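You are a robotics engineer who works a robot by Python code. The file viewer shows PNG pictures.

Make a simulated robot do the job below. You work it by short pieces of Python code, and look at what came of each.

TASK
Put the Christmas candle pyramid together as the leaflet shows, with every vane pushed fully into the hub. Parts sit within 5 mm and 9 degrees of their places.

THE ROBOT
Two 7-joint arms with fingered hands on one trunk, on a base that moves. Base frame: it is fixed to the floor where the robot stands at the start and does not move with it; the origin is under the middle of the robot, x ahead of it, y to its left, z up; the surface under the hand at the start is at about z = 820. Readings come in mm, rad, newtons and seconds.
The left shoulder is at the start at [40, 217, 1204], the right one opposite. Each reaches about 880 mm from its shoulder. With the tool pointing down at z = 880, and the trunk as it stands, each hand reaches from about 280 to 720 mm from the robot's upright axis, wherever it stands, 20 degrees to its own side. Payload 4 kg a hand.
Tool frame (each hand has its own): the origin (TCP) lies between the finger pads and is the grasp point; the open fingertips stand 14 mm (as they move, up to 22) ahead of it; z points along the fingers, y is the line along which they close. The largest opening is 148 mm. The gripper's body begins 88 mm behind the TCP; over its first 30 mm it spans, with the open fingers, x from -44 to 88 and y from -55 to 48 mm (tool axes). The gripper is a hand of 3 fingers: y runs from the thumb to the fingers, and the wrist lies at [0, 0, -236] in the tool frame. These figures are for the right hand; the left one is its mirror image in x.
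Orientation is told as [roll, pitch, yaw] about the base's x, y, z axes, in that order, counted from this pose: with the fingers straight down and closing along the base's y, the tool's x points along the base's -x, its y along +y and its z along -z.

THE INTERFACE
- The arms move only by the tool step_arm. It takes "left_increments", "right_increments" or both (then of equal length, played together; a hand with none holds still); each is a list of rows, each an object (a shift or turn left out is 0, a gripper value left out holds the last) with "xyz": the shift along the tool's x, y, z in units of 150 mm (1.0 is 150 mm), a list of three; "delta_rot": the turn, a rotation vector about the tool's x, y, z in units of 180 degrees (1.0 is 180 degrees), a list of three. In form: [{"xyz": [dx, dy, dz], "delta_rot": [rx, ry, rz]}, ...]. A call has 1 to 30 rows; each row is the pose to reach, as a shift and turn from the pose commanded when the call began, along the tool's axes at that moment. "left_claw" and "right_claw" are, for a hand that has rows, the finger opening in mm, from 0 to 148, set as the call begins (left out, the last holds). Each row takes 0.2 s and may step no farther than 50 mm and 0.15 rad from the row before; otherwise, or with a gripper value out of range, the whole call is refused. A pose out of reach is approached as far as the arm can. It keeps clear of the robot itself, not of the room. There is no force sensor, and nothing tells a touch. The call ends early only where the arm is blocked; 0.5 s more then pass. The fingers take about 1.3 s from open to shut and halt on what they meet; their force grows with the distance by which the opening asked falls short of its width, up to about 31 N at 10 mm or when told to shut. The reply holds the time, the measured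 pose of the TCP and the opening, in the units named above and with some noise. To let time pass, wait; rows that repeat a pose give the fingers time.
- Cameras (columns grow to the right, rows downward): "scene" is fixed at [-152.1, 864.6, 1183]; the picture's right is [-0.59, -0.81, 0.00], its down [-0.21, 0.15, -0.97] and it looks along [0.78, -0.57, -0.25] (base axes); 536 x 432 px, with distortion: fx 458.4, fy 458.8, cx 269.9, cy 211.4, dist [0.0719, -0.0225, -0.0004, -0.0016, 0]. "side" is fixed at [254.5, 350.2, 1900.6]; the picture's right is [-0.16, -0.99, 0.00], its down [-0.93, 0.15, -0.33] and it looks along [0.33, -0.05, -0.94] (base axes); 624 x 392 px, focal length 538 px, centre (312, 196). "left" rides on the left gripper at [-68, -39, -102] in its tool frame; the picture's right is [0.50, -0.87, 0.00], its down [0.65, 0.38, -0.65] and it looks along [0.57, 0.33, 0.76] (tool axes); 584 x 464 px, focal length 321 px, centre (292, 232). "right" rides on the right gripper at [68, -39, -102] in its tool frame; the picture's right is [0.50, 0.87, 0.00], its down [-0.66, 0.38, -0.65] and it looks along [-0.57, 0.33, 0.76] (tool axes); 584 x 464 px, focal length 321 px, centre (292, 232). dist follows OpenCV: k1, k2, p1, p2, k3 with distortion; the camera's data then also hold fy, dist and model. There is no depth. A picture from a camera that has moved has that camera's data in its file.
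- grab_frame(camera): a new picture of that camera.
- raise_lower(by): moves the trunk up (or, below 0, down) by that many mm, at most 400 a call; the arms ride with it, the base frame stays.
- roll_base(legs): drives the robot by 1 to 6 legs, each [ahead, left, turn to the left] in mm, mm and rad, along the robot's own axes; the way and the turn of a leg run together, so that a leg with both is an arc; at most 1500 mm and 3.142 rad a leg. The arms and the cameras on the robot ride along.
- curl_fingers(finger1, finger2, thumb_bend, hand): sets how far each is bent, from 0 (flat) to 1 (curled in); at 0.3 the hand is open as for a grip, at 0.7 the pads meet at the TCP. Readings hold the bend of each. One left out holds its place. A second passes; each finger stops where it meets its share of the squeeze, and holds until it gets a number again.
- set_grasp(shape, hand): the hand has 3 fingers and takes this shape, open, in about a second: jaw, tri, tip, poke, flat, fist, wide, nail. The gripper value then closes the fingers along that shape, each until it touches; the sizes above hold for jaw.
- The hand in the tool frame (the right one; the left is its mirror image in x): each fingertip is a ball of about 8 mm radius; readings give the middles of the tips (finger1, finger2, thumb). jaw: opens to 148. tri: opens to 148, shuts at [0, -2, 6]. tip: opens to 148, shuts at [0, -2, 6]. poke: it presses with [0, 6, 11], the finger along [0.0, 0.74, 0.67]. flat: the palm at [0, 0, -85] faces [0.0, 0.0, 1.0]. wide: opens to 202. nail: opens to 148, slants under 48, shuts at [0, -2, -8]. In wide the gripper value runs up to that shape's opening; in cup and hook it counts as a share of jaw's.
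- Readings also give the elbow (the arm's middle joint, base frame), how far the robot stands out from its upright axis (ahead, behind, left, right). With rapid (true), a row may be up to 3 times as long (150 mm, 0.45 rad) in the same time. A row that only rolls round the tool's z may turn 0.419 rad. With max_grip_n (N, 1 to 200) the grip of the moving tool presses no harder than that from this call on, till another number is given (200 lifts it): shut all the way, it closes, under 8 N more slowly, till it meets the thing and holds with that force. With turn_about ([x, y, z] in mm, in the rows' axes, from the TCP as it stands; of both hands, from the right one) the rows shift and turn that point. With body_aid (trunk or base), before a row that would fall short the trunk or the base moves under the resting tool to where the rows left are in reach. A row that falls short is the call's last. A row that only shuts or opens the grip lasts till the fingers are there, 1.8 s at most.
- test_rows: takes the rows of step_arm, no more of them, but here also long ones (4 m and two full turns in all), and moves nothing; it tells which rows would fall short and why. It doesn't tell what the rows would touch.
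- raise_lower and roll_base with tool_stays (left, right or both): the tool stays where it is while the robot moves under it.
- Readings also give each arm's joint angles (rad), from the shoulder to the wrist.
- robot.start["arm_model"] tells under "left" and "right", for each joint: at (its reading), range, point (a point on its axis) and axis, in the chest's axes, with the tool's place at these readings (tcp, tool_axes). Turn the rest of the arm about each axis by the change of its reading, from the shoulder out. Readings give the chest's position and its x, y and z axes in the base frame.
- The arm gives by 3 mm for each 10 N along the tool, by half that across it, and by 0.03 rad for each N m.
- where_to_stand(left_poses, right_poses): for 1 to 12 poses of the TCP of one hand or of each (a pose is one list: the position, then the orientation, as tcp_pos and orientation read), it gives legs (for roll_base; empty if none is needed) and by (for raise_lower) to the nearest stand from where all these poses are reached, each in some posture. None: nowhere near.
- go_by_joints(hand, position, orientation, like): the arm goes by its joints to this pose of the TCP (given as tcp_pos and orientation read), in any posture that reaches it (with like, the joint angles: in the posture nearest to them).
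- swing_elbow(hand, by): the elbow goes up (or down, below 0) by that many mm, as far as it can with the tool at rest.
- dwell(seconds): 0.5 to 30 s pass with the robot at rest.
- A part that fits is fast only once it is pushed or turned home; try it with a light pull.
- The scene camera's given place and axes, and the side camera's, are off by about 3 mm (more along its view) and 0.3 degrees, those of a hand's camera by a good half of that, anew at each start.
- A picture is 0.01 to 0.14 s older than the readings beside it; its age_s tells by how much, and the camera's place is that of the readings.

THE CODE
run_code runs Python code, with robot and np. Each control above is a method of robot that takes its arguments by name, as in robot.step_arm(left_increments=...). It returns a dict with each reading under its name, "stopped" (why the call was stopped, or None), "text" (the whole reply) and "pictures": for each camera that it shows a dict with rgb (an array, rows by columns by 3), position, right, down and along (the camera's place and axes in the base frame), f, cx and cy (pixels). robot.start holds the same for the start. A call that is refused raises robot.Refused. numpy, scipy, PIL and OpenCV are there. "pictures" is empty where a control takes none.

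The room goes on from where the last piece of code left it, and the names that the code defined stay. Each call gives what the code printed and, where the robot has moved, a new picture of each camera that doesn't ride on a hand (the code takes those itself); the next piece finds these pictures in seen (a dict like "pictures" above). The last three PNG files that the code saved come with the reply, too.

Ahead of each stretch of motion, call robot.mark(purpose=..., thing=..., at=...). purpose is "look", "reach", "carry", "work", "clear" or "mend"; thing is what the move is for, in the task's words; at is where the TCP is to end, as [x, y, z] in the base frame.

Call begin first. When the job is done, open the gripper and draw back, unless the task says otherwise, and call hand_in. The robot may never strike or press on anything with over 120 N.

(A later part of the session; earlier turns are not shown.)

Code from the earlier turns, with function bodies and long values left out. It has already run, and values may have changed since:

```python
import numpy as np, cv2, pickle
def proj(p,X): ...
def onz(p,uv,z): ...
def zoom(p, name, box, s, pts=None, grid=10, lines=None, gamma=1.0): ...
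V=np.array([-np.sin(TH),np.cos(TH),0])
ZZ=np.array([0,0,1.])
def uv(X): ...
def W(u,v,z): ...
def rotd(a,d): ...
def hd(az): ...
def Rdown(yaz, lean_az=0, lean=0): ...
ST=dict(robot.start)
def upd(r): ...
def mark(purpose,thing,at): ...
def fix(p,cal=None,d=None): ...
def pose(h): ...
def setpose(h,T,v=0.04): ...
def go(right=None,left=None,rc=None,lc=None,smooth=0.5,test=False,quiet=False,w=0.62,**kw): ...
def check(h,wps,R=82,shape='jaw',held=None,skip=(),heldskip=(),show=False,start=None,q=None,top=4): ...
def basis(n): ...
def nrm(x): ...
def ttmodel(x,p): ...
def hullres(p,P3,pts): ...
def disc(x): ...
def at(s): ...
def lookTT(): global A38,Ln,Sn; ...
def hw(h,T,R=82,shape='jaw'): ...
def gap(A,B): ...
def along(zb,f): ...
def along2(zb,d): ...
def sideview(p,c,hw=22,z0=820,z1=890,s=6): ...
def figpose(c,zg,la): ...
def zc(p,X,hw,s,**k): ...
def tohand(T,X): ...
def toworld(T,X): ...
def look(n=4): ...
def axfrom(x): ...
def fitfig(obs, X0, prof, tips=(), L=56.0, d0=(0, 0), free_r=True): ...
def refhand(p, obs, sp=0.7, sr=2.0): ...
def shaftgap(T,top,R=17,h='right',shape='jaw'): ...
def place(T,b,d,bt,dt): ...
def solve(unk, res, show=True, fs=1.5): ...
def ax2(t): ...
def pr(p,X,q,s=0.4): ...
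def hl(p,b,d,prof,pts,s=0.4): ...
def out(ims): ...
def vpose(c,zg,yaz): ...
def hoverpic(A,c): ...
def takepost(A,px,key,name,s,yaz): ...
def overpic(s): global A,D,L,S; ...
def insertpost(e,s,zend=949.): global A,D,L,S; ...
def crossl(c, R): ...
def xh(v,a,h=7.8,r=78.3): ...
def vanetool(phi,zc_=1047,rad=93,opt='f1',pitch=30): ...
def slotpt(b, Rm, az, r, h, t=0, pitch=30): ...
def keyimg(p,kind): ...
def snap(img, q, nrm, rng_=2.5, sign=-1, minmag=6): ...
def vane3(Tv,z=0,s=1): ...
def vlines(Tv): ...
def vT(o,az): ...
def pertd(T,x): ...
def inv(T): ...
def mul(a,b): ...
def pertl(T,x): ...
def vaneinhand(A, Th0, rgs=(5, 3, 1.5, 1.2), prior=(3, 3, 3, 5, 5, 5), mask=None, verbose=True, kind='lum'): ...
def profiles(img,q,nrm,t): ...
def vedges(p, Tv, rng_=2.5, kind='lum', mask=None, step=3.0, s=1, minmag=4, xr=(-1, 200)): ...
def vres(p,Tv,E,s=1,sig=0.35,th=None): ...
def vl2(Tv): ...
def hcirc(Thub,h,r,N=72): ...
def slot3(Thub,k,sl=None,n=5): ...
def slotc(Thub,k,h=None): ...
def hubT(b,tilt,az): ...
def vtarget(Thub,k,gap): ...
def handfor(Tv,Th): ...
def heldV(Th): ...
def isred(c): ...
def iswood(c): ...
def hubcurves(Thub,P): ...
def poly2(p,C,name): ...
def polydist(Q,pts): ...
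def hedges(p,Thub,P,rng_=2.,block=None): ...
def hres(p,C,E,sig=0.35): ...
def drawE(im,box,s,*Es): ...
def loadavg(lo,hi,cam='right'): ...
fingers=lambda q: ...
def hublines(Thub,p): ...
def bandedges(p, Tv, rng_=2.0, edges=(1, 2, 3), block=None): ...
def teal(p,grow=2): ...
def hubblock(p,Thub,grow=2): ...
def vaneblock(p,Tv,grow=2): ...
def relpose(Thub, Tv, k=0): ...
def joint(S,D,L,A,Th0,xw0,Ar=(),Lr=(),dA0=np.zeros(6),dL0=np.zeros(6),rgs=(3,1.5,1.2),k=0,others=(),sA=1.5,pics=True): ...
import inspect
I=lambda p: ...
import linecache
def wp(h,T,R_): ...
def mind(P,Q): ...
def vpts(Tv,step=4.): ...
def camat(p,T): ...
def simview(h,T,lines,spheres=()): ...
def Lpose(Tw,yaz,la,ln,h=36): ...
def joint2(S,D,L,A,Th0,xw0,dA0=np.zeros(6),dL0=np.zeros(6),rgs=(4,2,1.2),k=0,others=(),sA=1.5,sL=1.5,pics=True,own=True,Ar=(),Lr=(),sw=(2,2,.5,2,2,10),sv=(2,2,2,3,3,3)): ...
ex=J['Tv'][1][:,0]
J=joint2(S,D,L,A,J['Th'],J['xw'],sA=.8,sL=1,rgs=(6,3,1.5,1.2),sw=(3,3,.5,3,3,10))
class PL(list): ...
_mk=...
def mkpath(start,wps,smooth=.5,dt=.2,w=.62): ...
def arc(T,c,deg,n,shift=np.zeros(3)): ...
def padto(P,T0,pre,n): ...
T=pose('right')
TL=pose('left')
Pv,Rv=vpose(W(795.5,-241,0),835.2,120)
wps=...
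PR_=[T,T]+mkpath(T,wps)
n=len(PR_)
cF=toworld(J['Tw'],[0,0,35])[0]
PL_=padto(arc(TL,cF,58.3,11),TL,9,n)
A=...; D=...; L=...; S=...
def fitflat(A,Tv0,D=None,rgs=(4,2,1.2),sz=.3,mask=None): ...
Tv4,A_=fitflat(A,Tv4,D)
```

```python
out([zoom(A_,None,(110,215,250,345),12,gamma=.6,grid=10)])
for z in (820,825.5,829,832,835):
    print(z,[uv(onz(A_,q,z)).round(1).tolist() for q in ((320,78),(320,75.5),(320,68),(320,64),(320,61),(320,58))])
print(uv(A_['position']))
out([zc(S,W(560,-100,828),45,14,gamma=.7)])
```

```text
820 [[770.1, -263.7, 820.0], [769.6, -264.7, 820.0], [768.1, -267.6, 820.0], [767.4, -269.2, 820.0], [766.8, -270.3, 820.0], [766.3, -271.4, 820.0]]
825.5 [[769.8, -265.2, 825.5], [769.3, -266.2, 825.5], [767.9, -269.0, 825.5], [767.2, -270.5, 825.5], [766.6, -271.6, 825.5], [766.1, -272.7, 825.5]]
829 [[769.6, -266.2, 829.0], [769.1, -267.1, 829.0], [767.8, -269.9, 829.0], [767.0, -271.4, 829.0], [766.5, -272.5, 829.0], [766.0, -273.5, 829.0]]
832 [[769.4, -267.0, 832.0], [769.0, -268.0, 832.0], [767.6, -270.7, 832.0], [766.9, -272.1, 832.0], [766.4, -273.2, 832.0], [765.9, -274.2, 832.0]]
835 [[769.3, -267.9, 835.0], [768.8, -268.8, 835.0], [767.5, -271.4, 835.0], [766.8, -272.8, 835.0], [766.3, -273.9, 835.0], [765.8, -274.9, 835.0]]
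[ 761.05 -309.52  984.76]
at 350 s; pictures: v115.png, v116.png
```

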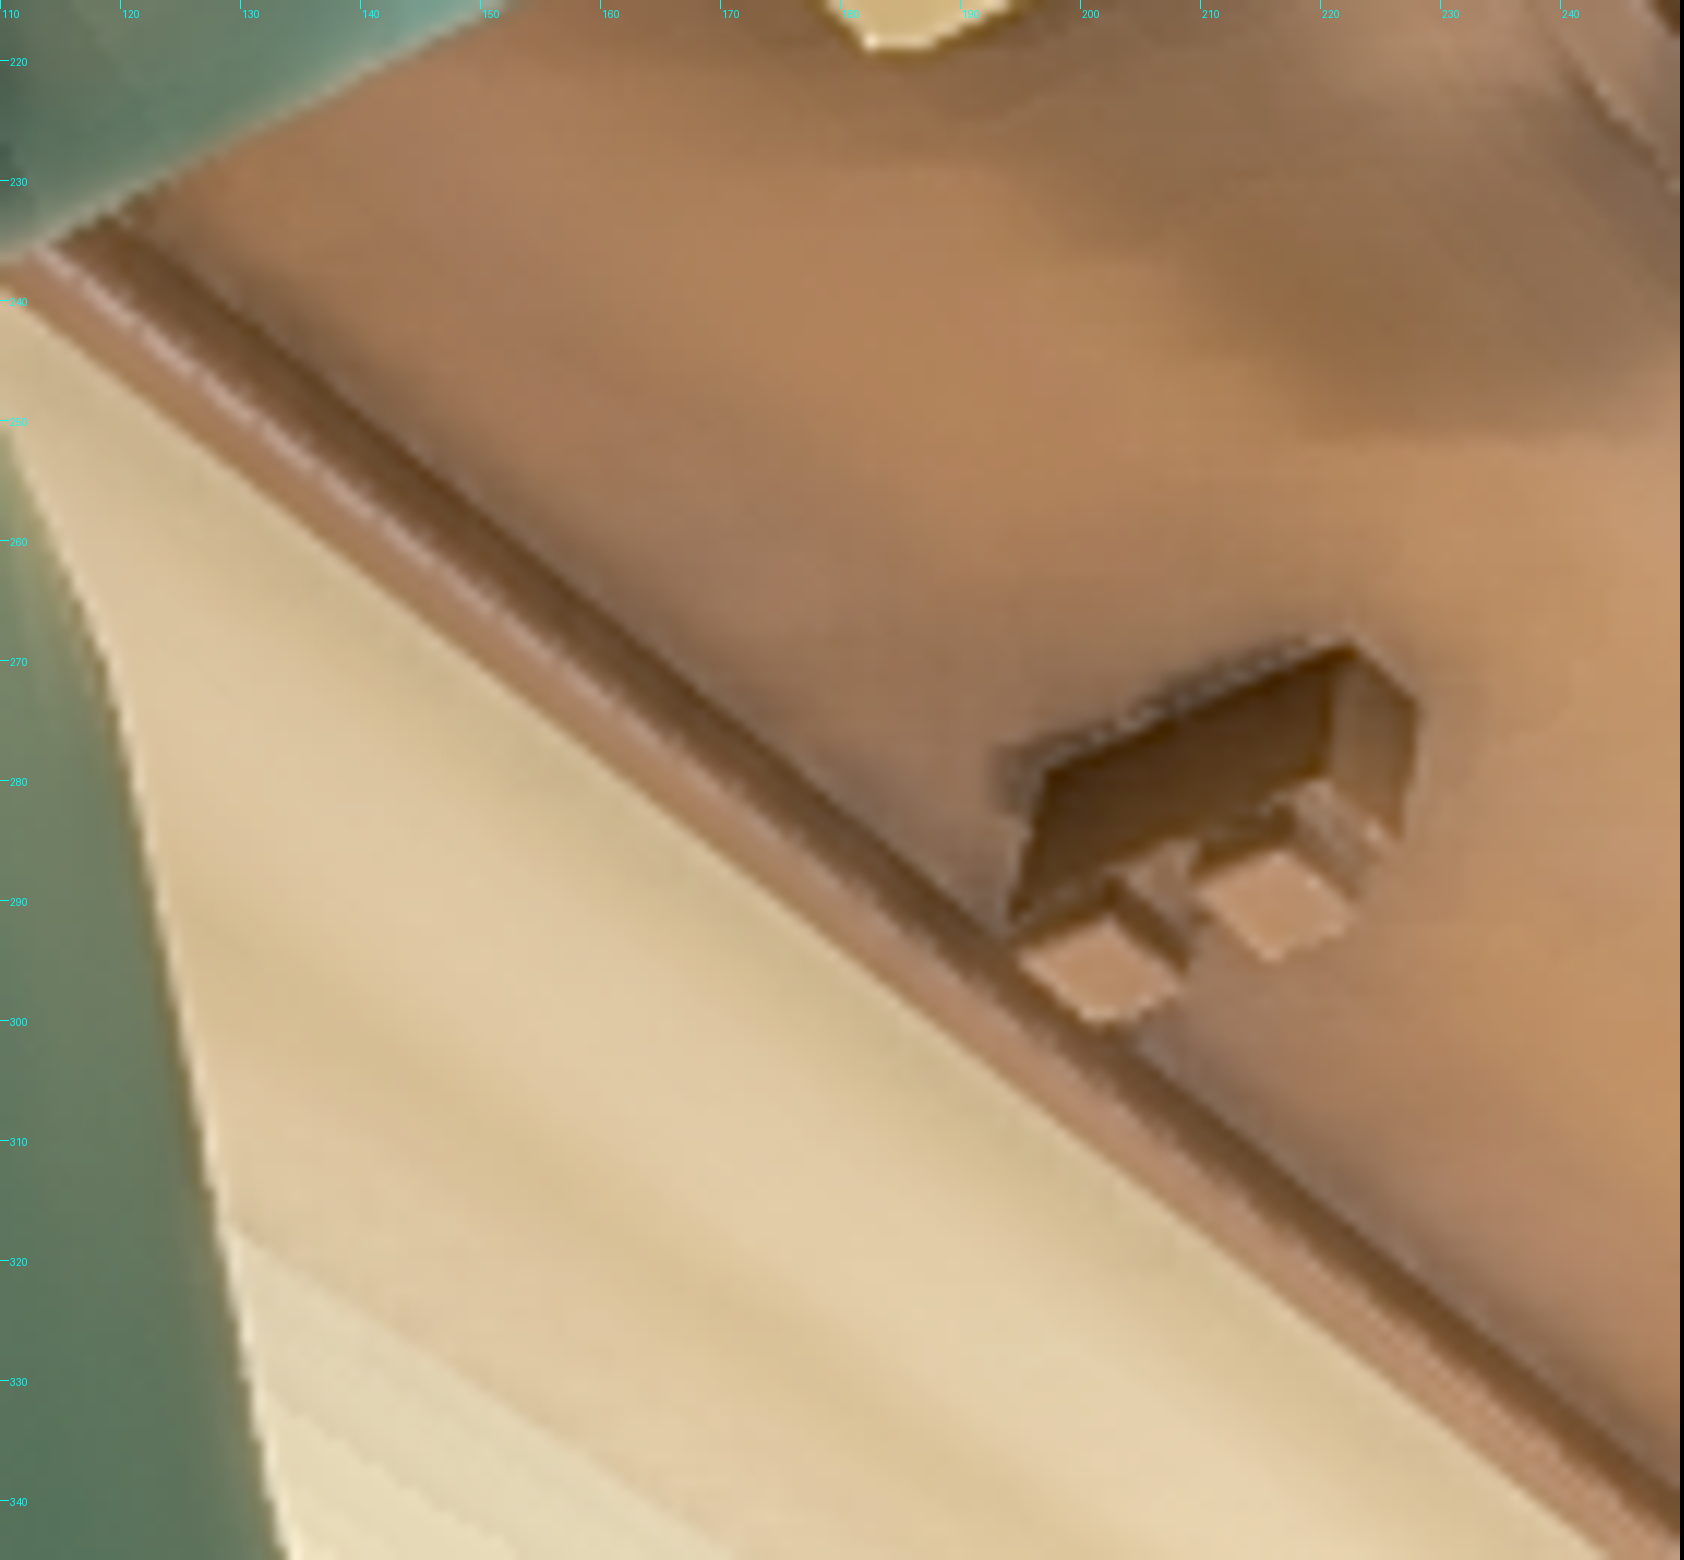

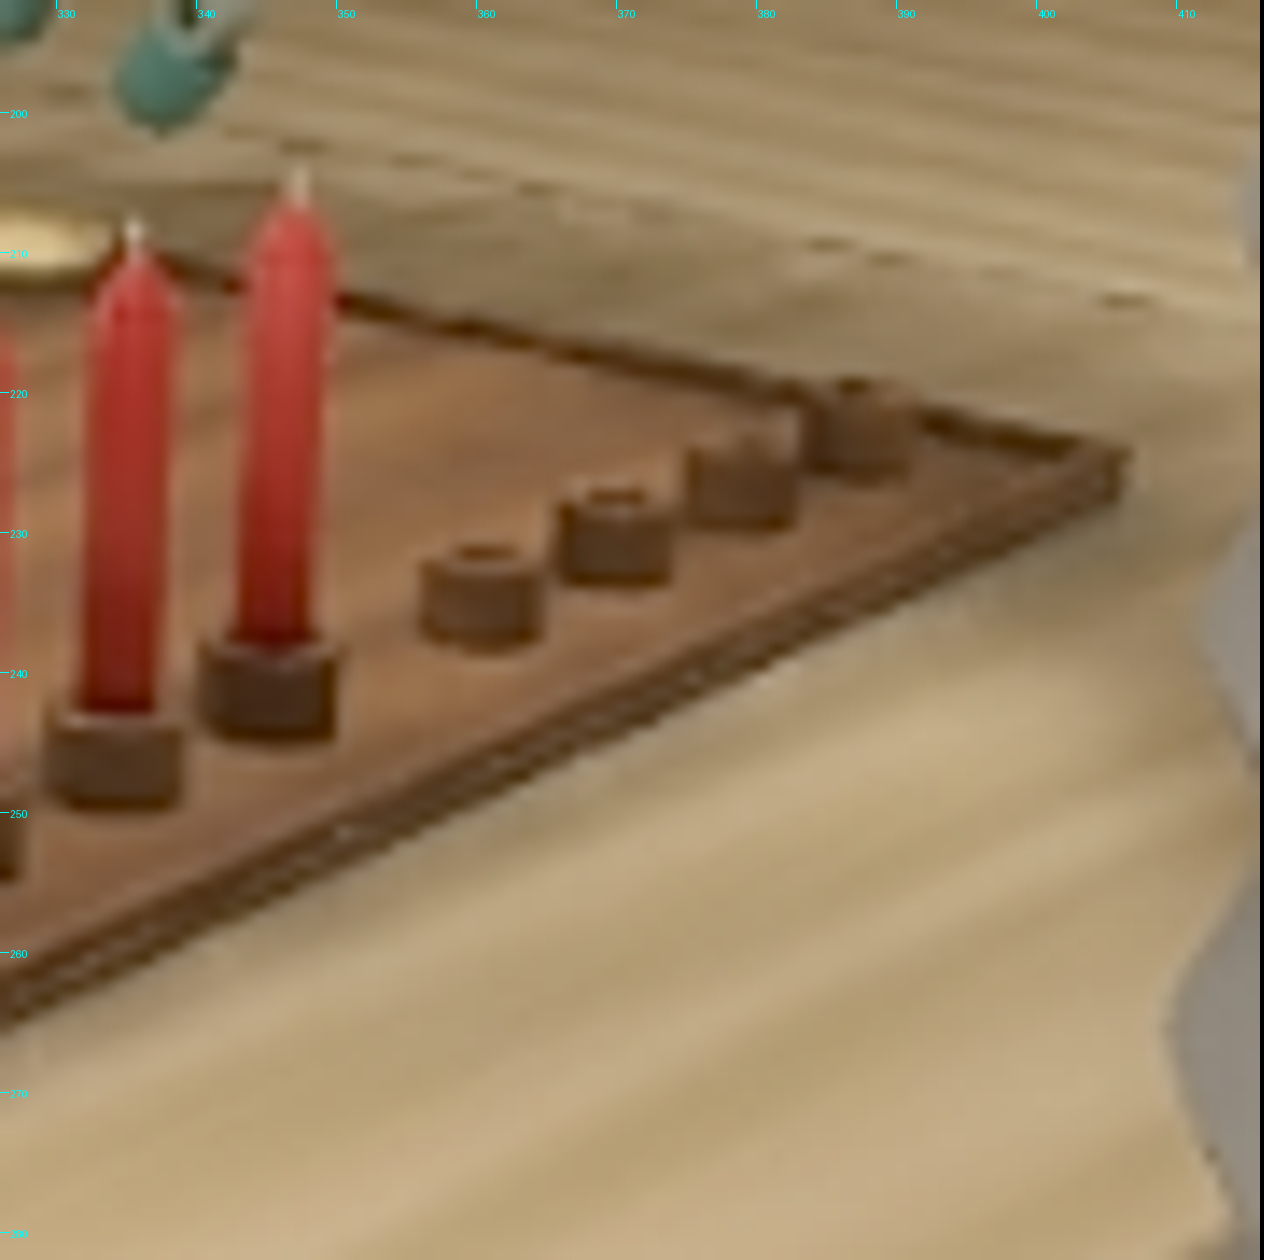

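```python
b=onz(A_,(150,258.3),825.5); 
for z in (830,831,832): print(z,uv(b)[0].round(1),uv(onz(A_,(150,265),z))[0].round(1))
setpose('right',A_['T'],0.1)
cc=Tv4[0]+83*Tv4[1][:,0]; Rv=Rdown(120); P=lambda dv,z:np.r_[(cc+dv*V)[:2],z]
T=pose('right'); TL=pose('left')
PR_=mkpath(T,[(P(0,856),Rv,70),(P(0,846.3),Rv,25)],.3); PR_+=[PR_[-1]]
PR_+=mkpath(PR_[-1],[(P(6,846),Rv,18),(P(10,844.3),Rv,18),(P(15,841.2),Rv,18)],.2); n=len(PR_); print(n)
PL_=[TL,(TL[0]+2*ZZ,TL[1])]+arc((TL[0]+4*ZZ,TL[1]),cF,-58.3,9); n=max(n,len(PL_))
if go(right=padto(PR_,T,0,n),left=padto(PL_,TL,0,n),test=True):
    go(right=padto(PR_,T,0,n),left=padto(PL_,TL,0,n),rc=52,lc=30)
    S,D,L,A=look(4)
    Th,E,tc=vaneinhand(A,mul(inv(A['T']),(Tv4[0]+13*V,Tv4[1])),rgs=(8,5,3,1.5,1.2))
    print(ST['right_fingertips'])
    out([zoom(tc,None,(120,60,460,300),3,lines=vlines(Th)),zoom(L,None,(150,0,450,300),3)])
```

```text
830 925.3 925.6
831 925.3 924.5
832 925.3 923.4
13
13 rows: ok
right uv [ 792.85 -225.59  840.52] xyz [822.71 -51.51 840.52] z [ 0. -0. -1.] y [-0.5   0.87 -0.  ] w 51.9 q [ 0.52  1.25 -0.85  0.84 -1.97  1.36  0.75] el [ 531. -214. 1190.] t 353.4
  raw miss [ 2.18  2.2  -1.17] rot deg [-0.24 -0.2  -0.05] rows 13
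left uv [ 600.37  376.72 1078.47] xyz [ 506.34  495.97 1078.47] z [ 0.   -0.2  -0.98] y [-0.5   0.85 -0.18] w 28.4 q [ 1.59 -0.03 -1.56  1.14 -1.94  1.77 -1.04] el [ 345.  546. 1309.] t 353.4
  raw miss [ 0.28 -0.47  0.65] rot deg [ 0.25 -0.18  0.02] rows 13
edges 169 rms px 0.19 tang tip [-68.8 -44.    6.4] x=84 at [1.6 1.9 6.1] along [ 0.84  0.55 -0.  ] up [-0. -0. -1.] sd [0.13 0.27 0.48 0.51 0.33 0.2 ]
[[28.8, 16.8, 4.3], [-29.1, 17.3, 5.2], [-0.1, -32.5, 6.5]]
at 354 s; pictures: scene, side, v117.png
```

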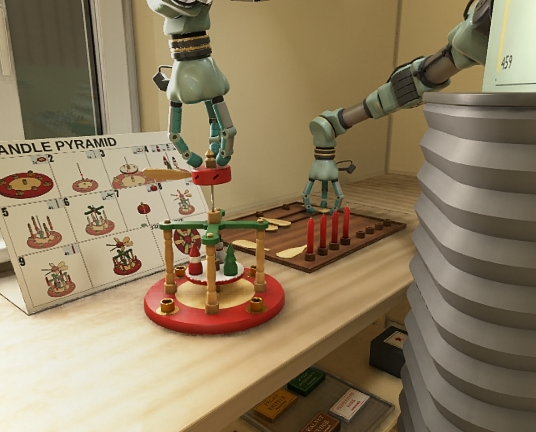

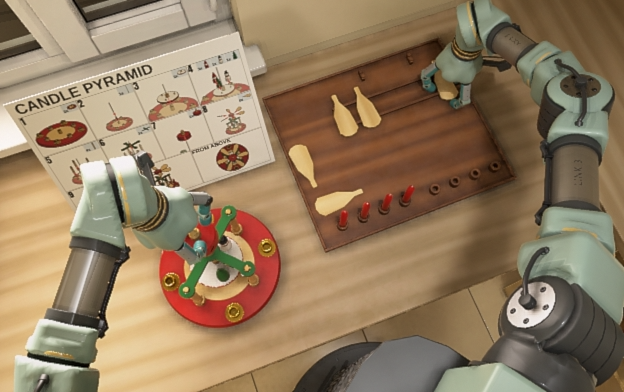

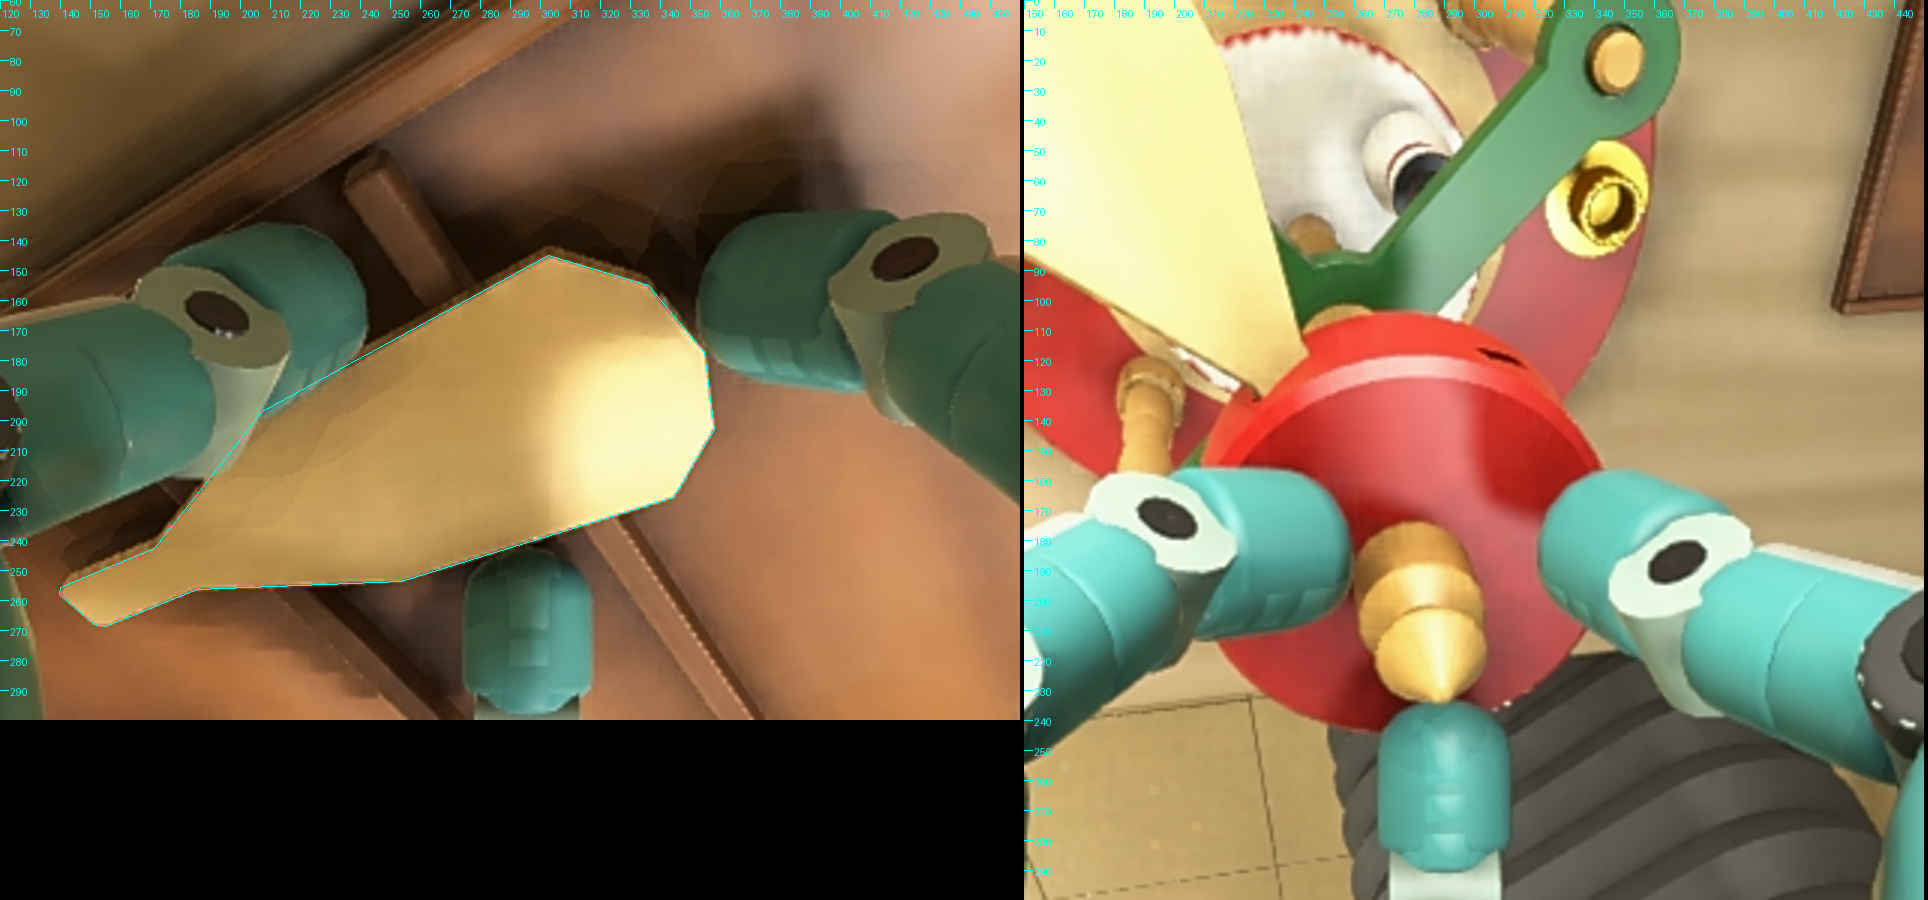

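```python
src=inspect.getsource(joint2).replace('-20','-19'); exec(src); SRC2=src
JH=joint2(S,D,L,A,Th,np.array([600,376,1032.8,0,0,330.]),own=False,others=(1,),sL=1,rgs=(8,5,3,1.5,1.2),sw=(3,3,.5,4,4,10))
```

```text
n 0 0 {} {'body': 95, 'cone': 2, 'stem': 11} {'body': 29, 's2': 4, 's3': 12} rms [None, None, None, 0.35, 0.46, 0.1, None]
dA [0. 0. 0.] dL [ 0.48  0.21 -0.2 ] hub [ 598.43  376.34 1032.52    5.19    4.77  330.05] in hand [-68.8 -44.    6.4] [ 0.84  0.55 -0.  ] [-0. -0. -1.]
left tips centre in hub frame [ 1.58 -2.   39.88]
at 354 s; pictures: v118.png
```

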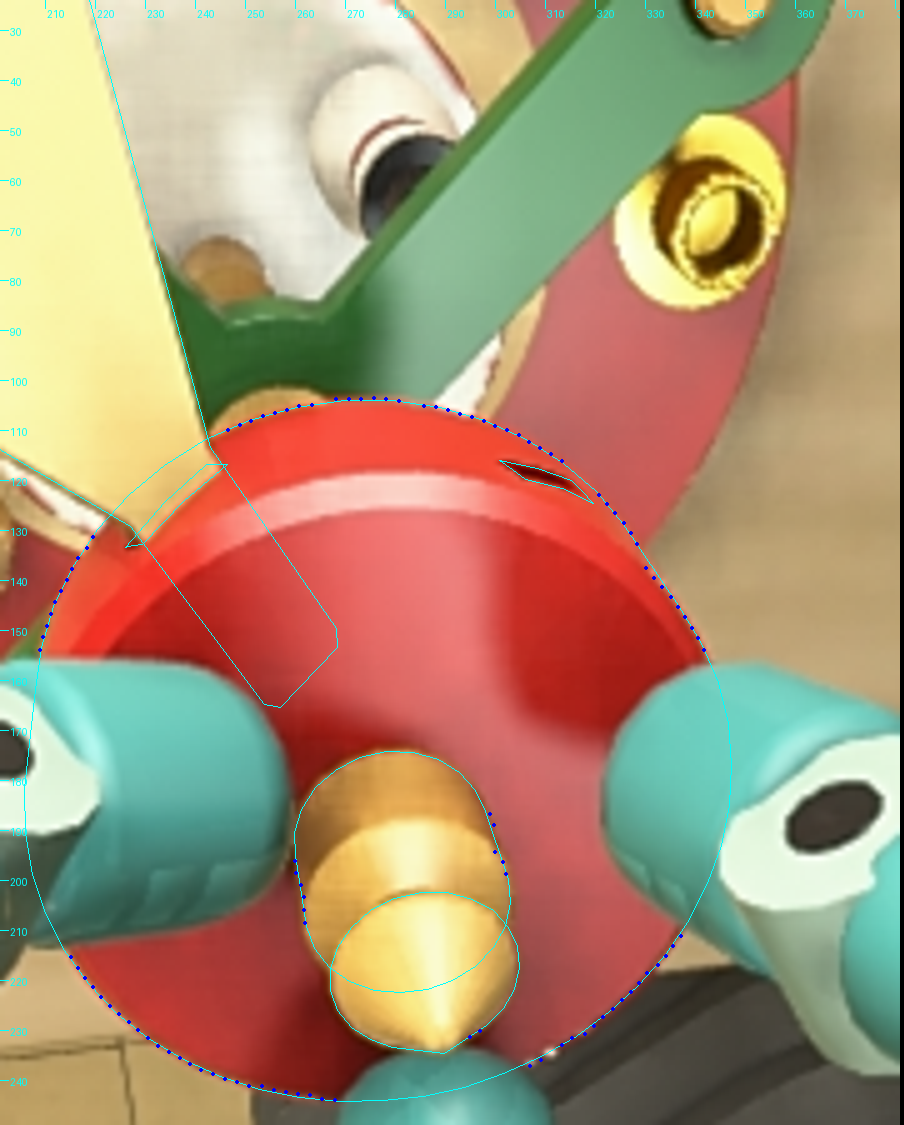

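```python
def regrip_pose(JH,tgt=(1.4,-0.25,36.3)):
    T=JH['L']['T']; c=mul(inv(JH['Tw']),(toworld(T,[0,0,6])[0],np.eye(3)))[0]
    return (T[0]+JH['Tw'][1]@(np.array(tgt)-c),T[1])
setpose('left',JH['L']['T'],0.1); TLg=regrip_pose(JH); T=pose('right')
go(right=PL([T]*6),left=PL([TLg]*6),rc=38,lc=12.5,max_grip_n=3)
S,D,L,A=look(4)
Th,E,tc=vaneinhand(A,Th,rgs=(6,3,1.5,1.2)); print(ST['right_fingertips'],ST['left_fingertips'])
out([zoom(tc,None,(120,60,460,300),3,lines=vlines(Th)),zoom(L,None,(150,0,450,300),3)])
```

```text
right uv [ 792.8  -225.31  840.74] xyz [822.6  -51.25 840.74] z [ 0. -0. -1.] y [-0.5   0.87 -0.  ] w 42.2 q [ 0.51  1.25 -0.84  0.84 -1.96  1.36  0.74] el [ 531. -216. 1194.] t 354.9
  raw miss [-0.11  0.63  0.48] rot deg [ 0.14 -0.01 -0.07] rows 6
left uv [ 601.37  378.11 1074.59] xyz [ 507.01  497.54 1074.59] z [ 0.   -0.2  -0.98] y [-0.5   0.85 -0.18] w 14.7 q [ 1.58 -0.03 -1.57  1.14 -1.94  1.77 -1.04] el [ 340.  545. 1303.] t 354.9
  raw miss [-0.05 -0.74 -0.  ] rot deg [ 0.03 -0.15 -0.02] rows 6
edges 147 rms px 0.15 tang tip [-71.2 -43.2   7.1] x=84 at [-1.1  3.   6.6] along [ 0.83  0.55 -0.01] up [-0. -0. -1.] sd [0.13 0.29 0.48 0.51 0.31 0.2 ]
[[26.2, 14.9, 6.5], [-25.6, 16.0, 5.5], [0.0, -28.5, 5.9]] [[-13.4, 7.8, 5.5], [12.3, 8.4, 6.2], [0.6, -14.1, 6.5]]
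at 355 s; pictures: scene, side, v119.png
```

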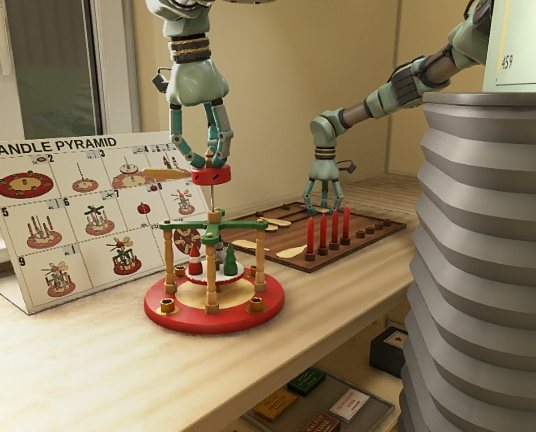

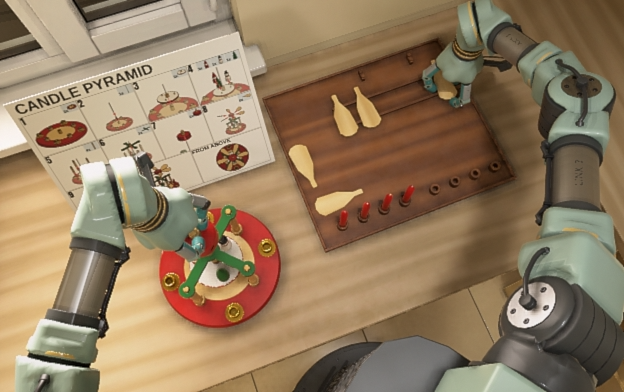

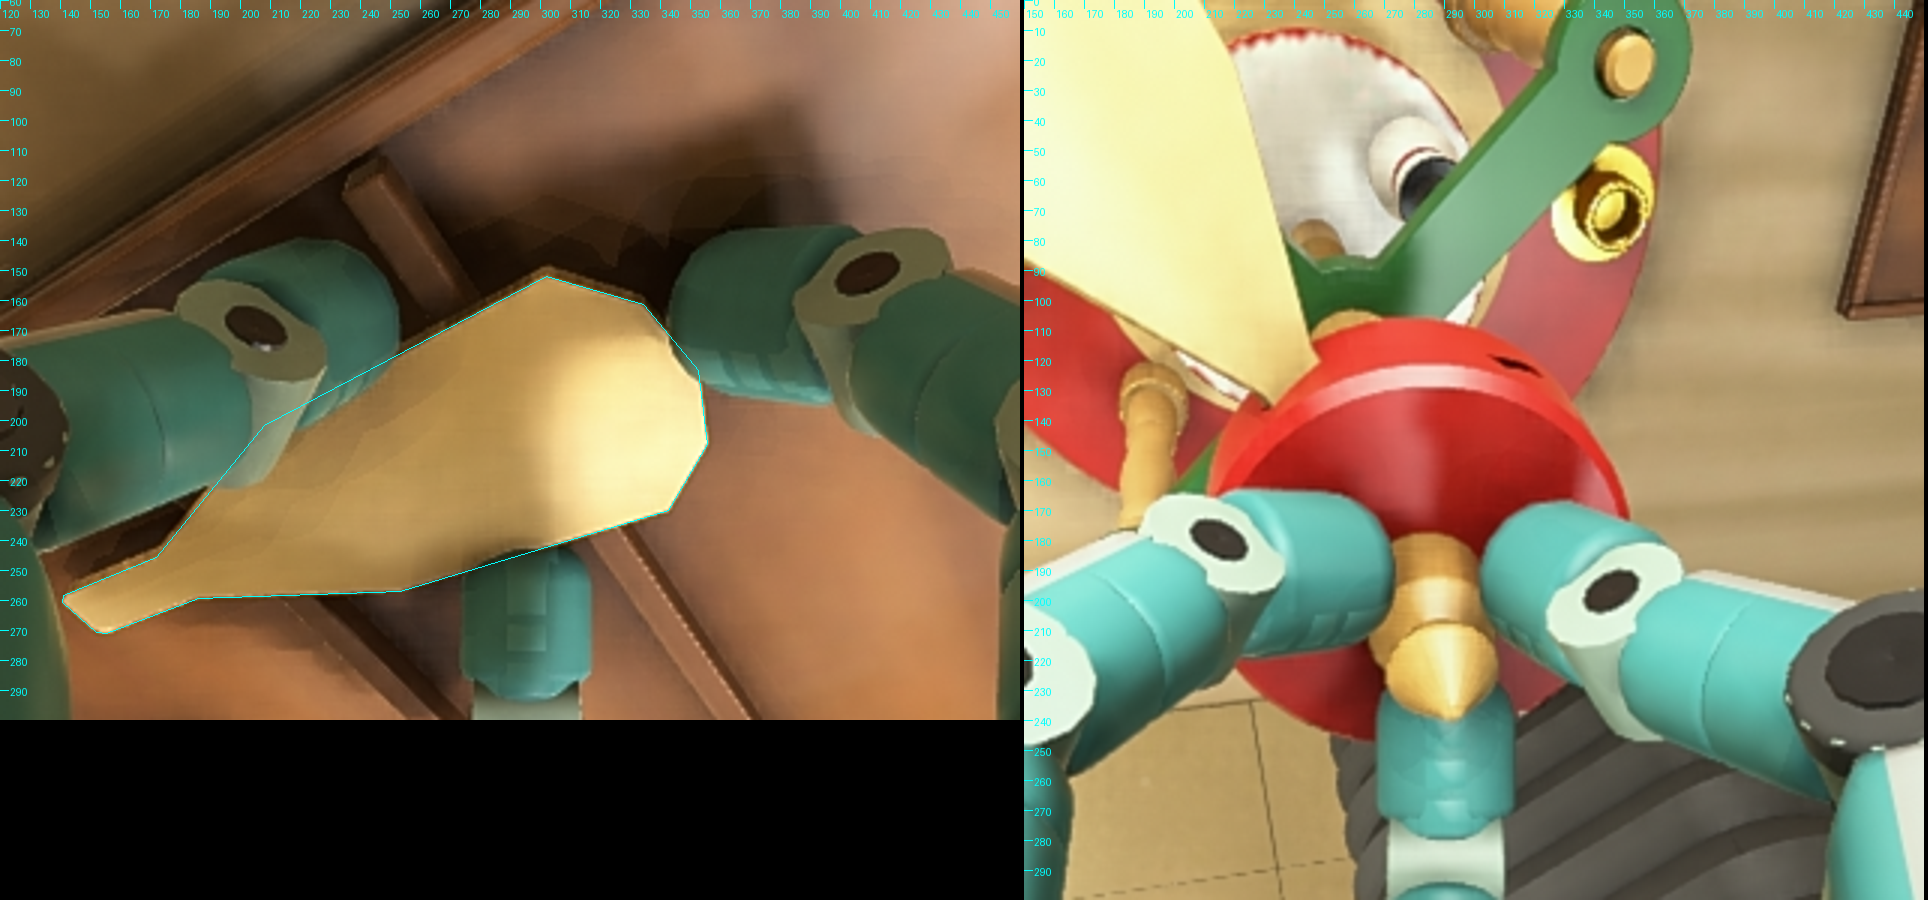

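```python
JH=joint2(S,D,L,A,Th,JH['xw'],own=False,others=(1,),sL=1,rgs=(5,3,1.5,1.2),sw=(3,3,.5,4,4,10),pics=False)
def carry_vane(Th,Tw,others,via=None,gap=9,lift=70,yaz0=130,R_=29):
    T=pose('right')
    T1=handfor(vtarget(Tw,0,gap),Th); T2=handfor(vtarget(Tw,0,22),Th); T3=handfor(vtarget(Tw,0,55),Th)
    wps=[(T[0]+[0,0,14],T[1],35),(T[0]+[0,0,lift],Rdown(yaz0),150)]+(via or [(W(775,50,1010),Rdown(200,240,14),240)])+[(T3[0]+[0,0,14]+18*hd(240),T3[1],240),(*T2,120),(*T1,30)]
    P=mkpath(T,wps); HL=wp('left',pose('left'),15); VV=np.vstack([vpts(vtarget(Tw,j,-19)) for j in others])
    print('rows',len(P),'hands',min(mind(wp('right',a,R_),HL)[0] for a in P),'hand-vanes',min(mind(wp('right',a,R_),VV)[0] for a in P),'vane-vanes',min(mind(vpts(mul(a,Th),8),VV)[0] for a in P[-14:]))
    check('right',wps,R=R_,held=heldV(Th),top=6,heldskip=('table',))
    return wps
wps=carry_vane(Th,JH['Tw'],(1,))
if go(right=wps,test=True):
    mark('carry','second vane',handfor(vtarget(JH['Tw'],0,-19),Th)[0])
    go(right=wps)
    S,D,L,A=look(6)
    Th,E,tc=vaneinhand(A,Th,rgs=(6,3,1.5,1.2))
    J=joint2(S,D,L,A,Th,JH['xw'],others=(1,),sL=1,dL0=JH['dL'],sA=2,rgs=(8,5,3,1.5,1.2),sw=(1,1,.5,2,2,3))
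```

```text
n 0 0 {} {'body': 92, 'stem': 1} {'body': 26, 's2': 4, 's3': 12} rms [None, None, None, 0.25, 0.36, 0.09, None]
dA [0. 0. 0.] dL [ 0.2  -0.24  0.44] hub [ 599.46  375.85 1032.67    4.98    6.91  330.57] in hand [-71.2 -43.2   7.1] [ 0.83  0.55 -0.01] [-0. -0. -1.]
left tips centre in hub frame [ 1.1  -1.33 36.51]
rows 31 hands 46.8 hand-vanes 59.5 vane-vanes 42.0
clear: [(('hand', 'table'), -5, 0), (('held', 'hubm'), 6, 30), (('held', 'fin'), 29, 30), (('held', 'shaft'), 36, 30), (('hand', 'qA'), 59, 30), (('hand', 'hubm'), 65, 30)] q [ 1.39  0.9  -1.44  1.88 -2.33  1.35 -0.38] err 0.0
31 rows: ok
right uv [ 707.98  315.31 1051.78] xyz [ 624.56  458.9  1051.78] z [ 0.23  0.43 -0.87] y [ 0.11 -0.9  -0.42] w 41.5 q [ 1.14  0.86 -1.09  1.91 -2.51  1.59 -0.55] el [ 613.  -63. 1205.] t 362.2
  raw miss [ 0.19  0.89 -0.8 ] rot deg [-0.12 -0.02 -0.36] rows 31
edges 125 rms px 0.42 tang tip [-71.2 -44.3   6.9] x=84 at [-1.7  2.9  7. ] along [0.83 0.56 0.  ] up [-0.01  0.02 -1.  ] sd [0.15 0.36 0.56 0.55 0.36 0.26]
n 131 56 {'body': 26} {'body': 86, 'cone': 3, 'stem': 1} {'body': 25, 's2': 3, 's3': 12} rms [0.55, 0.51, 0.68, 0.31, 0.45, 0.07, None]
dA [ 0.36 -0.12  0.93] dL [ 0.26 -0.14  0.27] hub [ 599.54  376.03 1032.69    5.96    5.98  328.93] in hand [-71.1 -44.3   6.8] [ 0.83  0.56 -0.  ] [-0.02  0.02 -1.  ]
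left tips centre in hub frame [ 0.77 -1.38 36.29]
gap, along, across | pitch, nod, yaw: [ 8.41  3.13 -0.62  1.36  0.15  1.02] +- [0.25 0.35 0.3  0.5  0.37 0.34]
at 362 s; pictures: scene, side, v120.png
```

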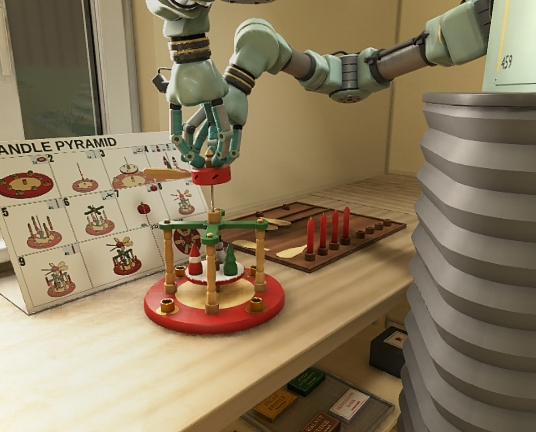

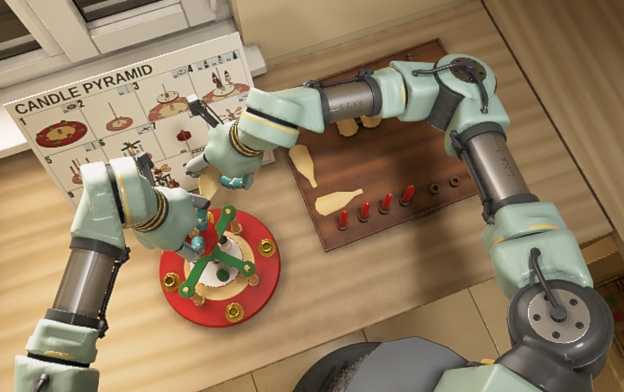

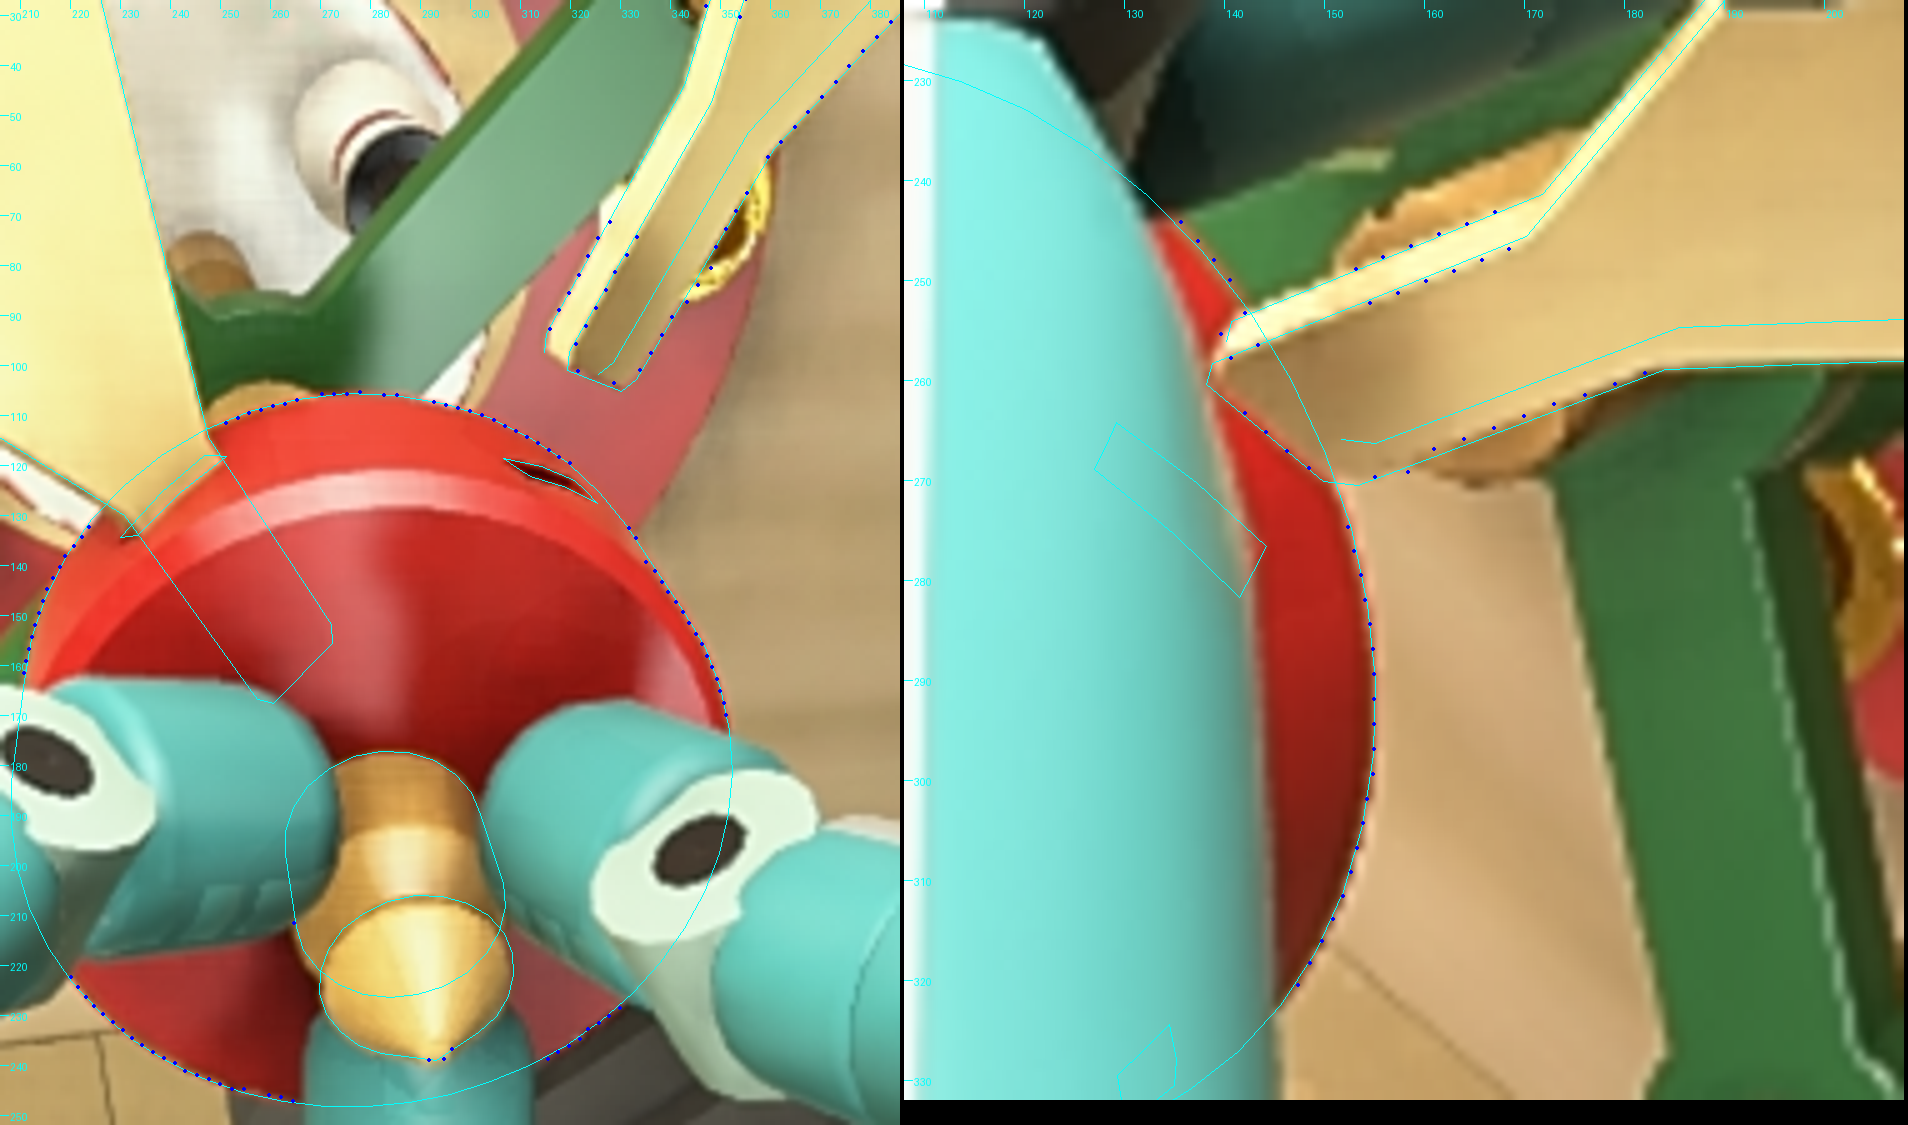

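```python
exec(inspect.getsource(hedges).replace('<0.35','<0.2').replace("ok=isred(co) and ci[0]<0.8*co[0]","ok=isred(co) and min(ci[0],PR[k,m-3,0])<0.8*co[0]"))
SRC2=SRC2.replace("e,sig=3)","e,sig=1.5)").replace("xr=(23,200),step=6","xr=(21,50),step=4"); exec(SRC2)
J=joint2(S,D,L,A,J['Th'],J['xw'],others=(1,),sL=1,dL0=J['dL'],dA0=J['dA'],sA=2,rgs=(2,1.2),sw=(1,1,.5,2,2,3),pics=False)
def approach(J,gap,v=10):
    setpose('right',J['A']['T'],0.05); go(right=[(*handfor(vtarget(J['Tw'],0,gap),J['Th']),v)],smooth=0.3)
def showslot(J,k=0):
    L_,A_,Tw=J['L'],J['A'],J['Tw']; q=proj(L_,slotc(Tw,k))[0].astype(int); bl=(q[0]-22,q[1]-26,q[0]+22,q[1]+14); q=proj(A_,slotc(Tw,k))[0].astype(int); ba=(q[0]-18,q[1]-22,q[0]+26,q[1]+18)
    ln=lambda p:vl2(J['Tv'])+hublines(Tw,p)
    out([zoom(L_,None,bl,11,lines=ln(L_)),zoom(L_,None,bl,11),zoom(A_,None,ba,11,lines=ln(A_)),zoom(A_,None,ba,11)])
approach(J,2.2)
S,D,L,A=look(6)
J=joint2(S,D,L,A,J['Th'],J['xw'],others=(1,),sL=1,dL0=J['dL'],sA=1,rgs=(3,1.5,1.2),sw=(1,1,.5,2,2,3),pics=False); showslot(J)
```

```text
n 131 58 {'body': 24} {'body': 86, 'cone': 2} {'body': 24, 's2': 3, 's3': 12, 's4': 4} rms [0.52, 0.49, 0.38, 0.27, 0.47, 0.27, None]
dA [ 0.77 -0.11  1.37] dL [0.36 0.03 0.48] hub [ 599.71  376.09 1032.86    5.62    6.83  329.09] in hand [-71.2 -44.3   6.9] [ 0.83  0.56 -0.  ] [-0.01  0.02 -1.  ]
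left tips centre in hub frame [ 0.92 -1.52 36.32]
gap, along, across | pitch, nod, yaw: [ 8.64  3.08 -0.52  1.39  0.66  0.47] +- [0.23 0.33 0.29 0.52 0.39 0.33]
right uv [ 701.09  315.18 1051.94] xyz [ 617.86  457.3  1051.94] z [ 0.23  0.41 -0.88] y [ 0.1  -0.91 -0.4 ] w 42.1 q [ 1.16  0.85 -1.11  1.92 -2.52  1.63 -0.53] el [ 613.  -58. 1206.] t 364.0
  raw miss [-0.4  -0.2  -2.36] rot deg [-0.01  0.07 -0.03] rows 6
n 144 76 {'body': 24, 's0': 1} {'body': 88, 'cone': 3} {'body': 26, 's2': 4, 's3': 12} rms [0.49, 0.33, 0.34, 0.43, 0.33, 0.3, None]
dA [-0.29 -0.43  0.67] dL [ 0.29 -0.06  0.54] hub [ 599.48  375.86 1032.76    5.25    6.98  331.43] in hand [-71.5 -43.3   6.5] [0.84 0.55 0.  ] [-0.01  0.02 -1.  ]
left tips centre in hub frame [ 1.1  -1.41 36.47]
gap, along, across | pitch, nod, yaw: [ 2.38 -2.58  1.46 -0.2  -0.94 -1.07] +- [0.24 0.32 0.3  0.48 0.45 0.34]
at 364 s; pictures: scene, side, v121.png
```

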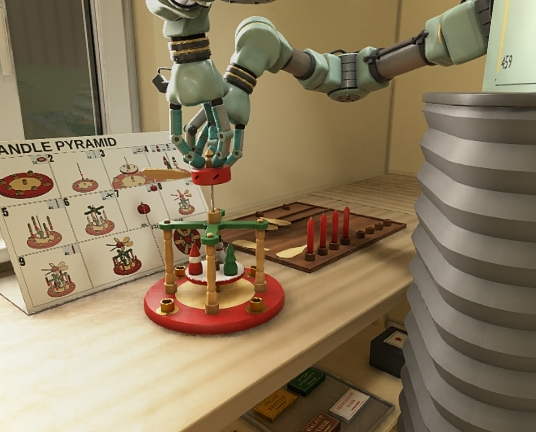

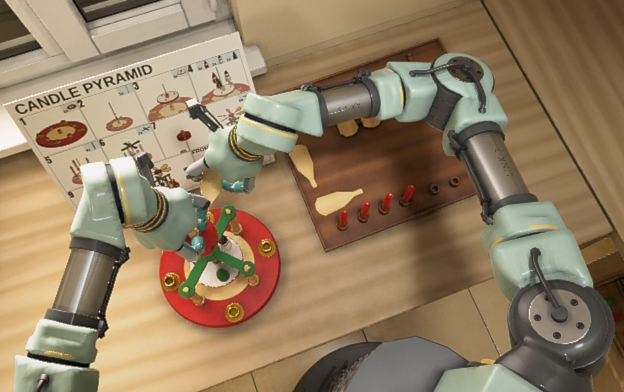

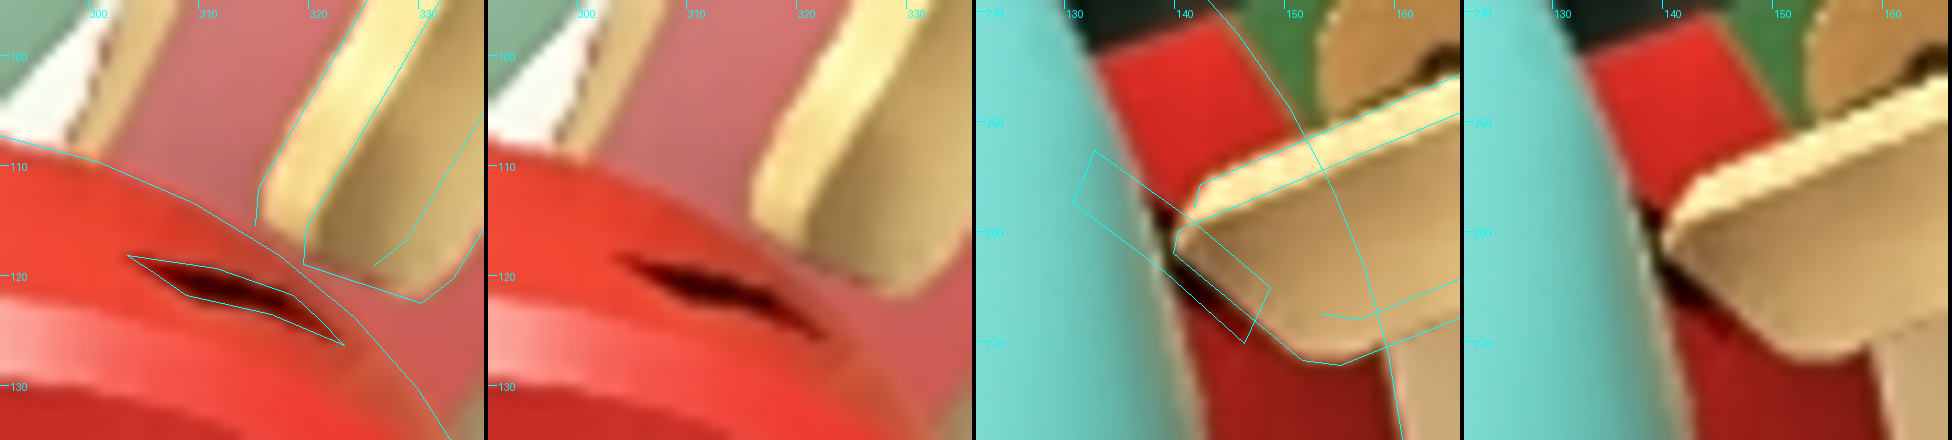

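```python
def refit(J,n=3,others=(1,),pics=False,rgs=(3,1.5,1.2),sA=1,**kw):
    global S,D,L,A
    S,D,L,A=look(n); return joint2(S,D,L,A,J['Th'],J['xw'],others=others,sL=1,dL0=J['dL'],sA=sA,rgs=rgs,sw=(1,1,.5,2,2,3),pics=pics,**kw)
for i in range(2):
    upd(robot.dwell(seconds=0.5)); J=refit(J); print(ST['left_fingertips'],ST['left_width'],ST['right_fingertips'],ST['right_width'],ST['time'])
showslot(J)
```

```text
n 146 81 {'body': 24, 's0': 2} {'body': 88, 'cone': 1, 'stem': 1} {'body': 26, 's2': 4, 's3': 12} rms [0.49, 0.37, 0.36, 0.3, 0.34, 0.23, None]
dA [-0.24 -0.47  1.04] dL [ 0.27 -0.04  0.51] hub [ 599.45  375.8  1032.74    5.31    6.95  331.5 ] in hand [-71.6 -43.2   6.5] [0.84 0.55 0.  ] [-0.01  0.02 -1.  ]
left tips centre in hub frame [ 1.08 -1.4  36.45]
gap, along, across | pitch, nod, yaw: [ 2.32 -2.75  1.54 -0.29 -0.96 -1.07] +- [0.25 0.33 0.3  0.44 0.41 0.34]
[[-14.9, 9.5, 4.9], [13.0, 6.8, 6.2], [0.6, -14.1, 6.5]] 15.2 [[25.9, 13.8, 6.5], [-25.6, 16.0, 5.2], [0.0, -28.5, 5.9]] 42.1 364.5
n 140 81 {'body': 25} {'body': 92, 'cone': 4} {'body': 24, 's2': 4, 's3': 12} rms [0.5, 0.37, 0.34, 0.44, 0.35, 0.2, None]
dA [-0.22 -0.5   1.15] dL [ 0.27 -0.02  0.47] hub [ 599.53  375.81 1032.71    5.43    6.51  330.12] in hand [-71.3 -43.8   6.3] [0.83 0.55 0.  ] [-0.    0.01 -1.  ]
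left tips centre in hub frame [ 0.93 -1.31 36.44]
gap, along, across | pitch, nod, yaw: [ 2.14 -1.51  1.25 -0.96 -0.29 -0.3 ] +- [0.25 0.34 0.28 0.46 0.38 0.33]
[[-13.8, 8.4, 4.9], [13.0, 6.8, 6.2], [0.6, -14.1, 6.5]] 15.2 [[26.0, 15.2, 5.4], [-26.0, 14.6, 5.3], [0.0, -28.5, 5.9]] 42.0 365.0
at 365 s; pictures: scene, side, v122.png
```

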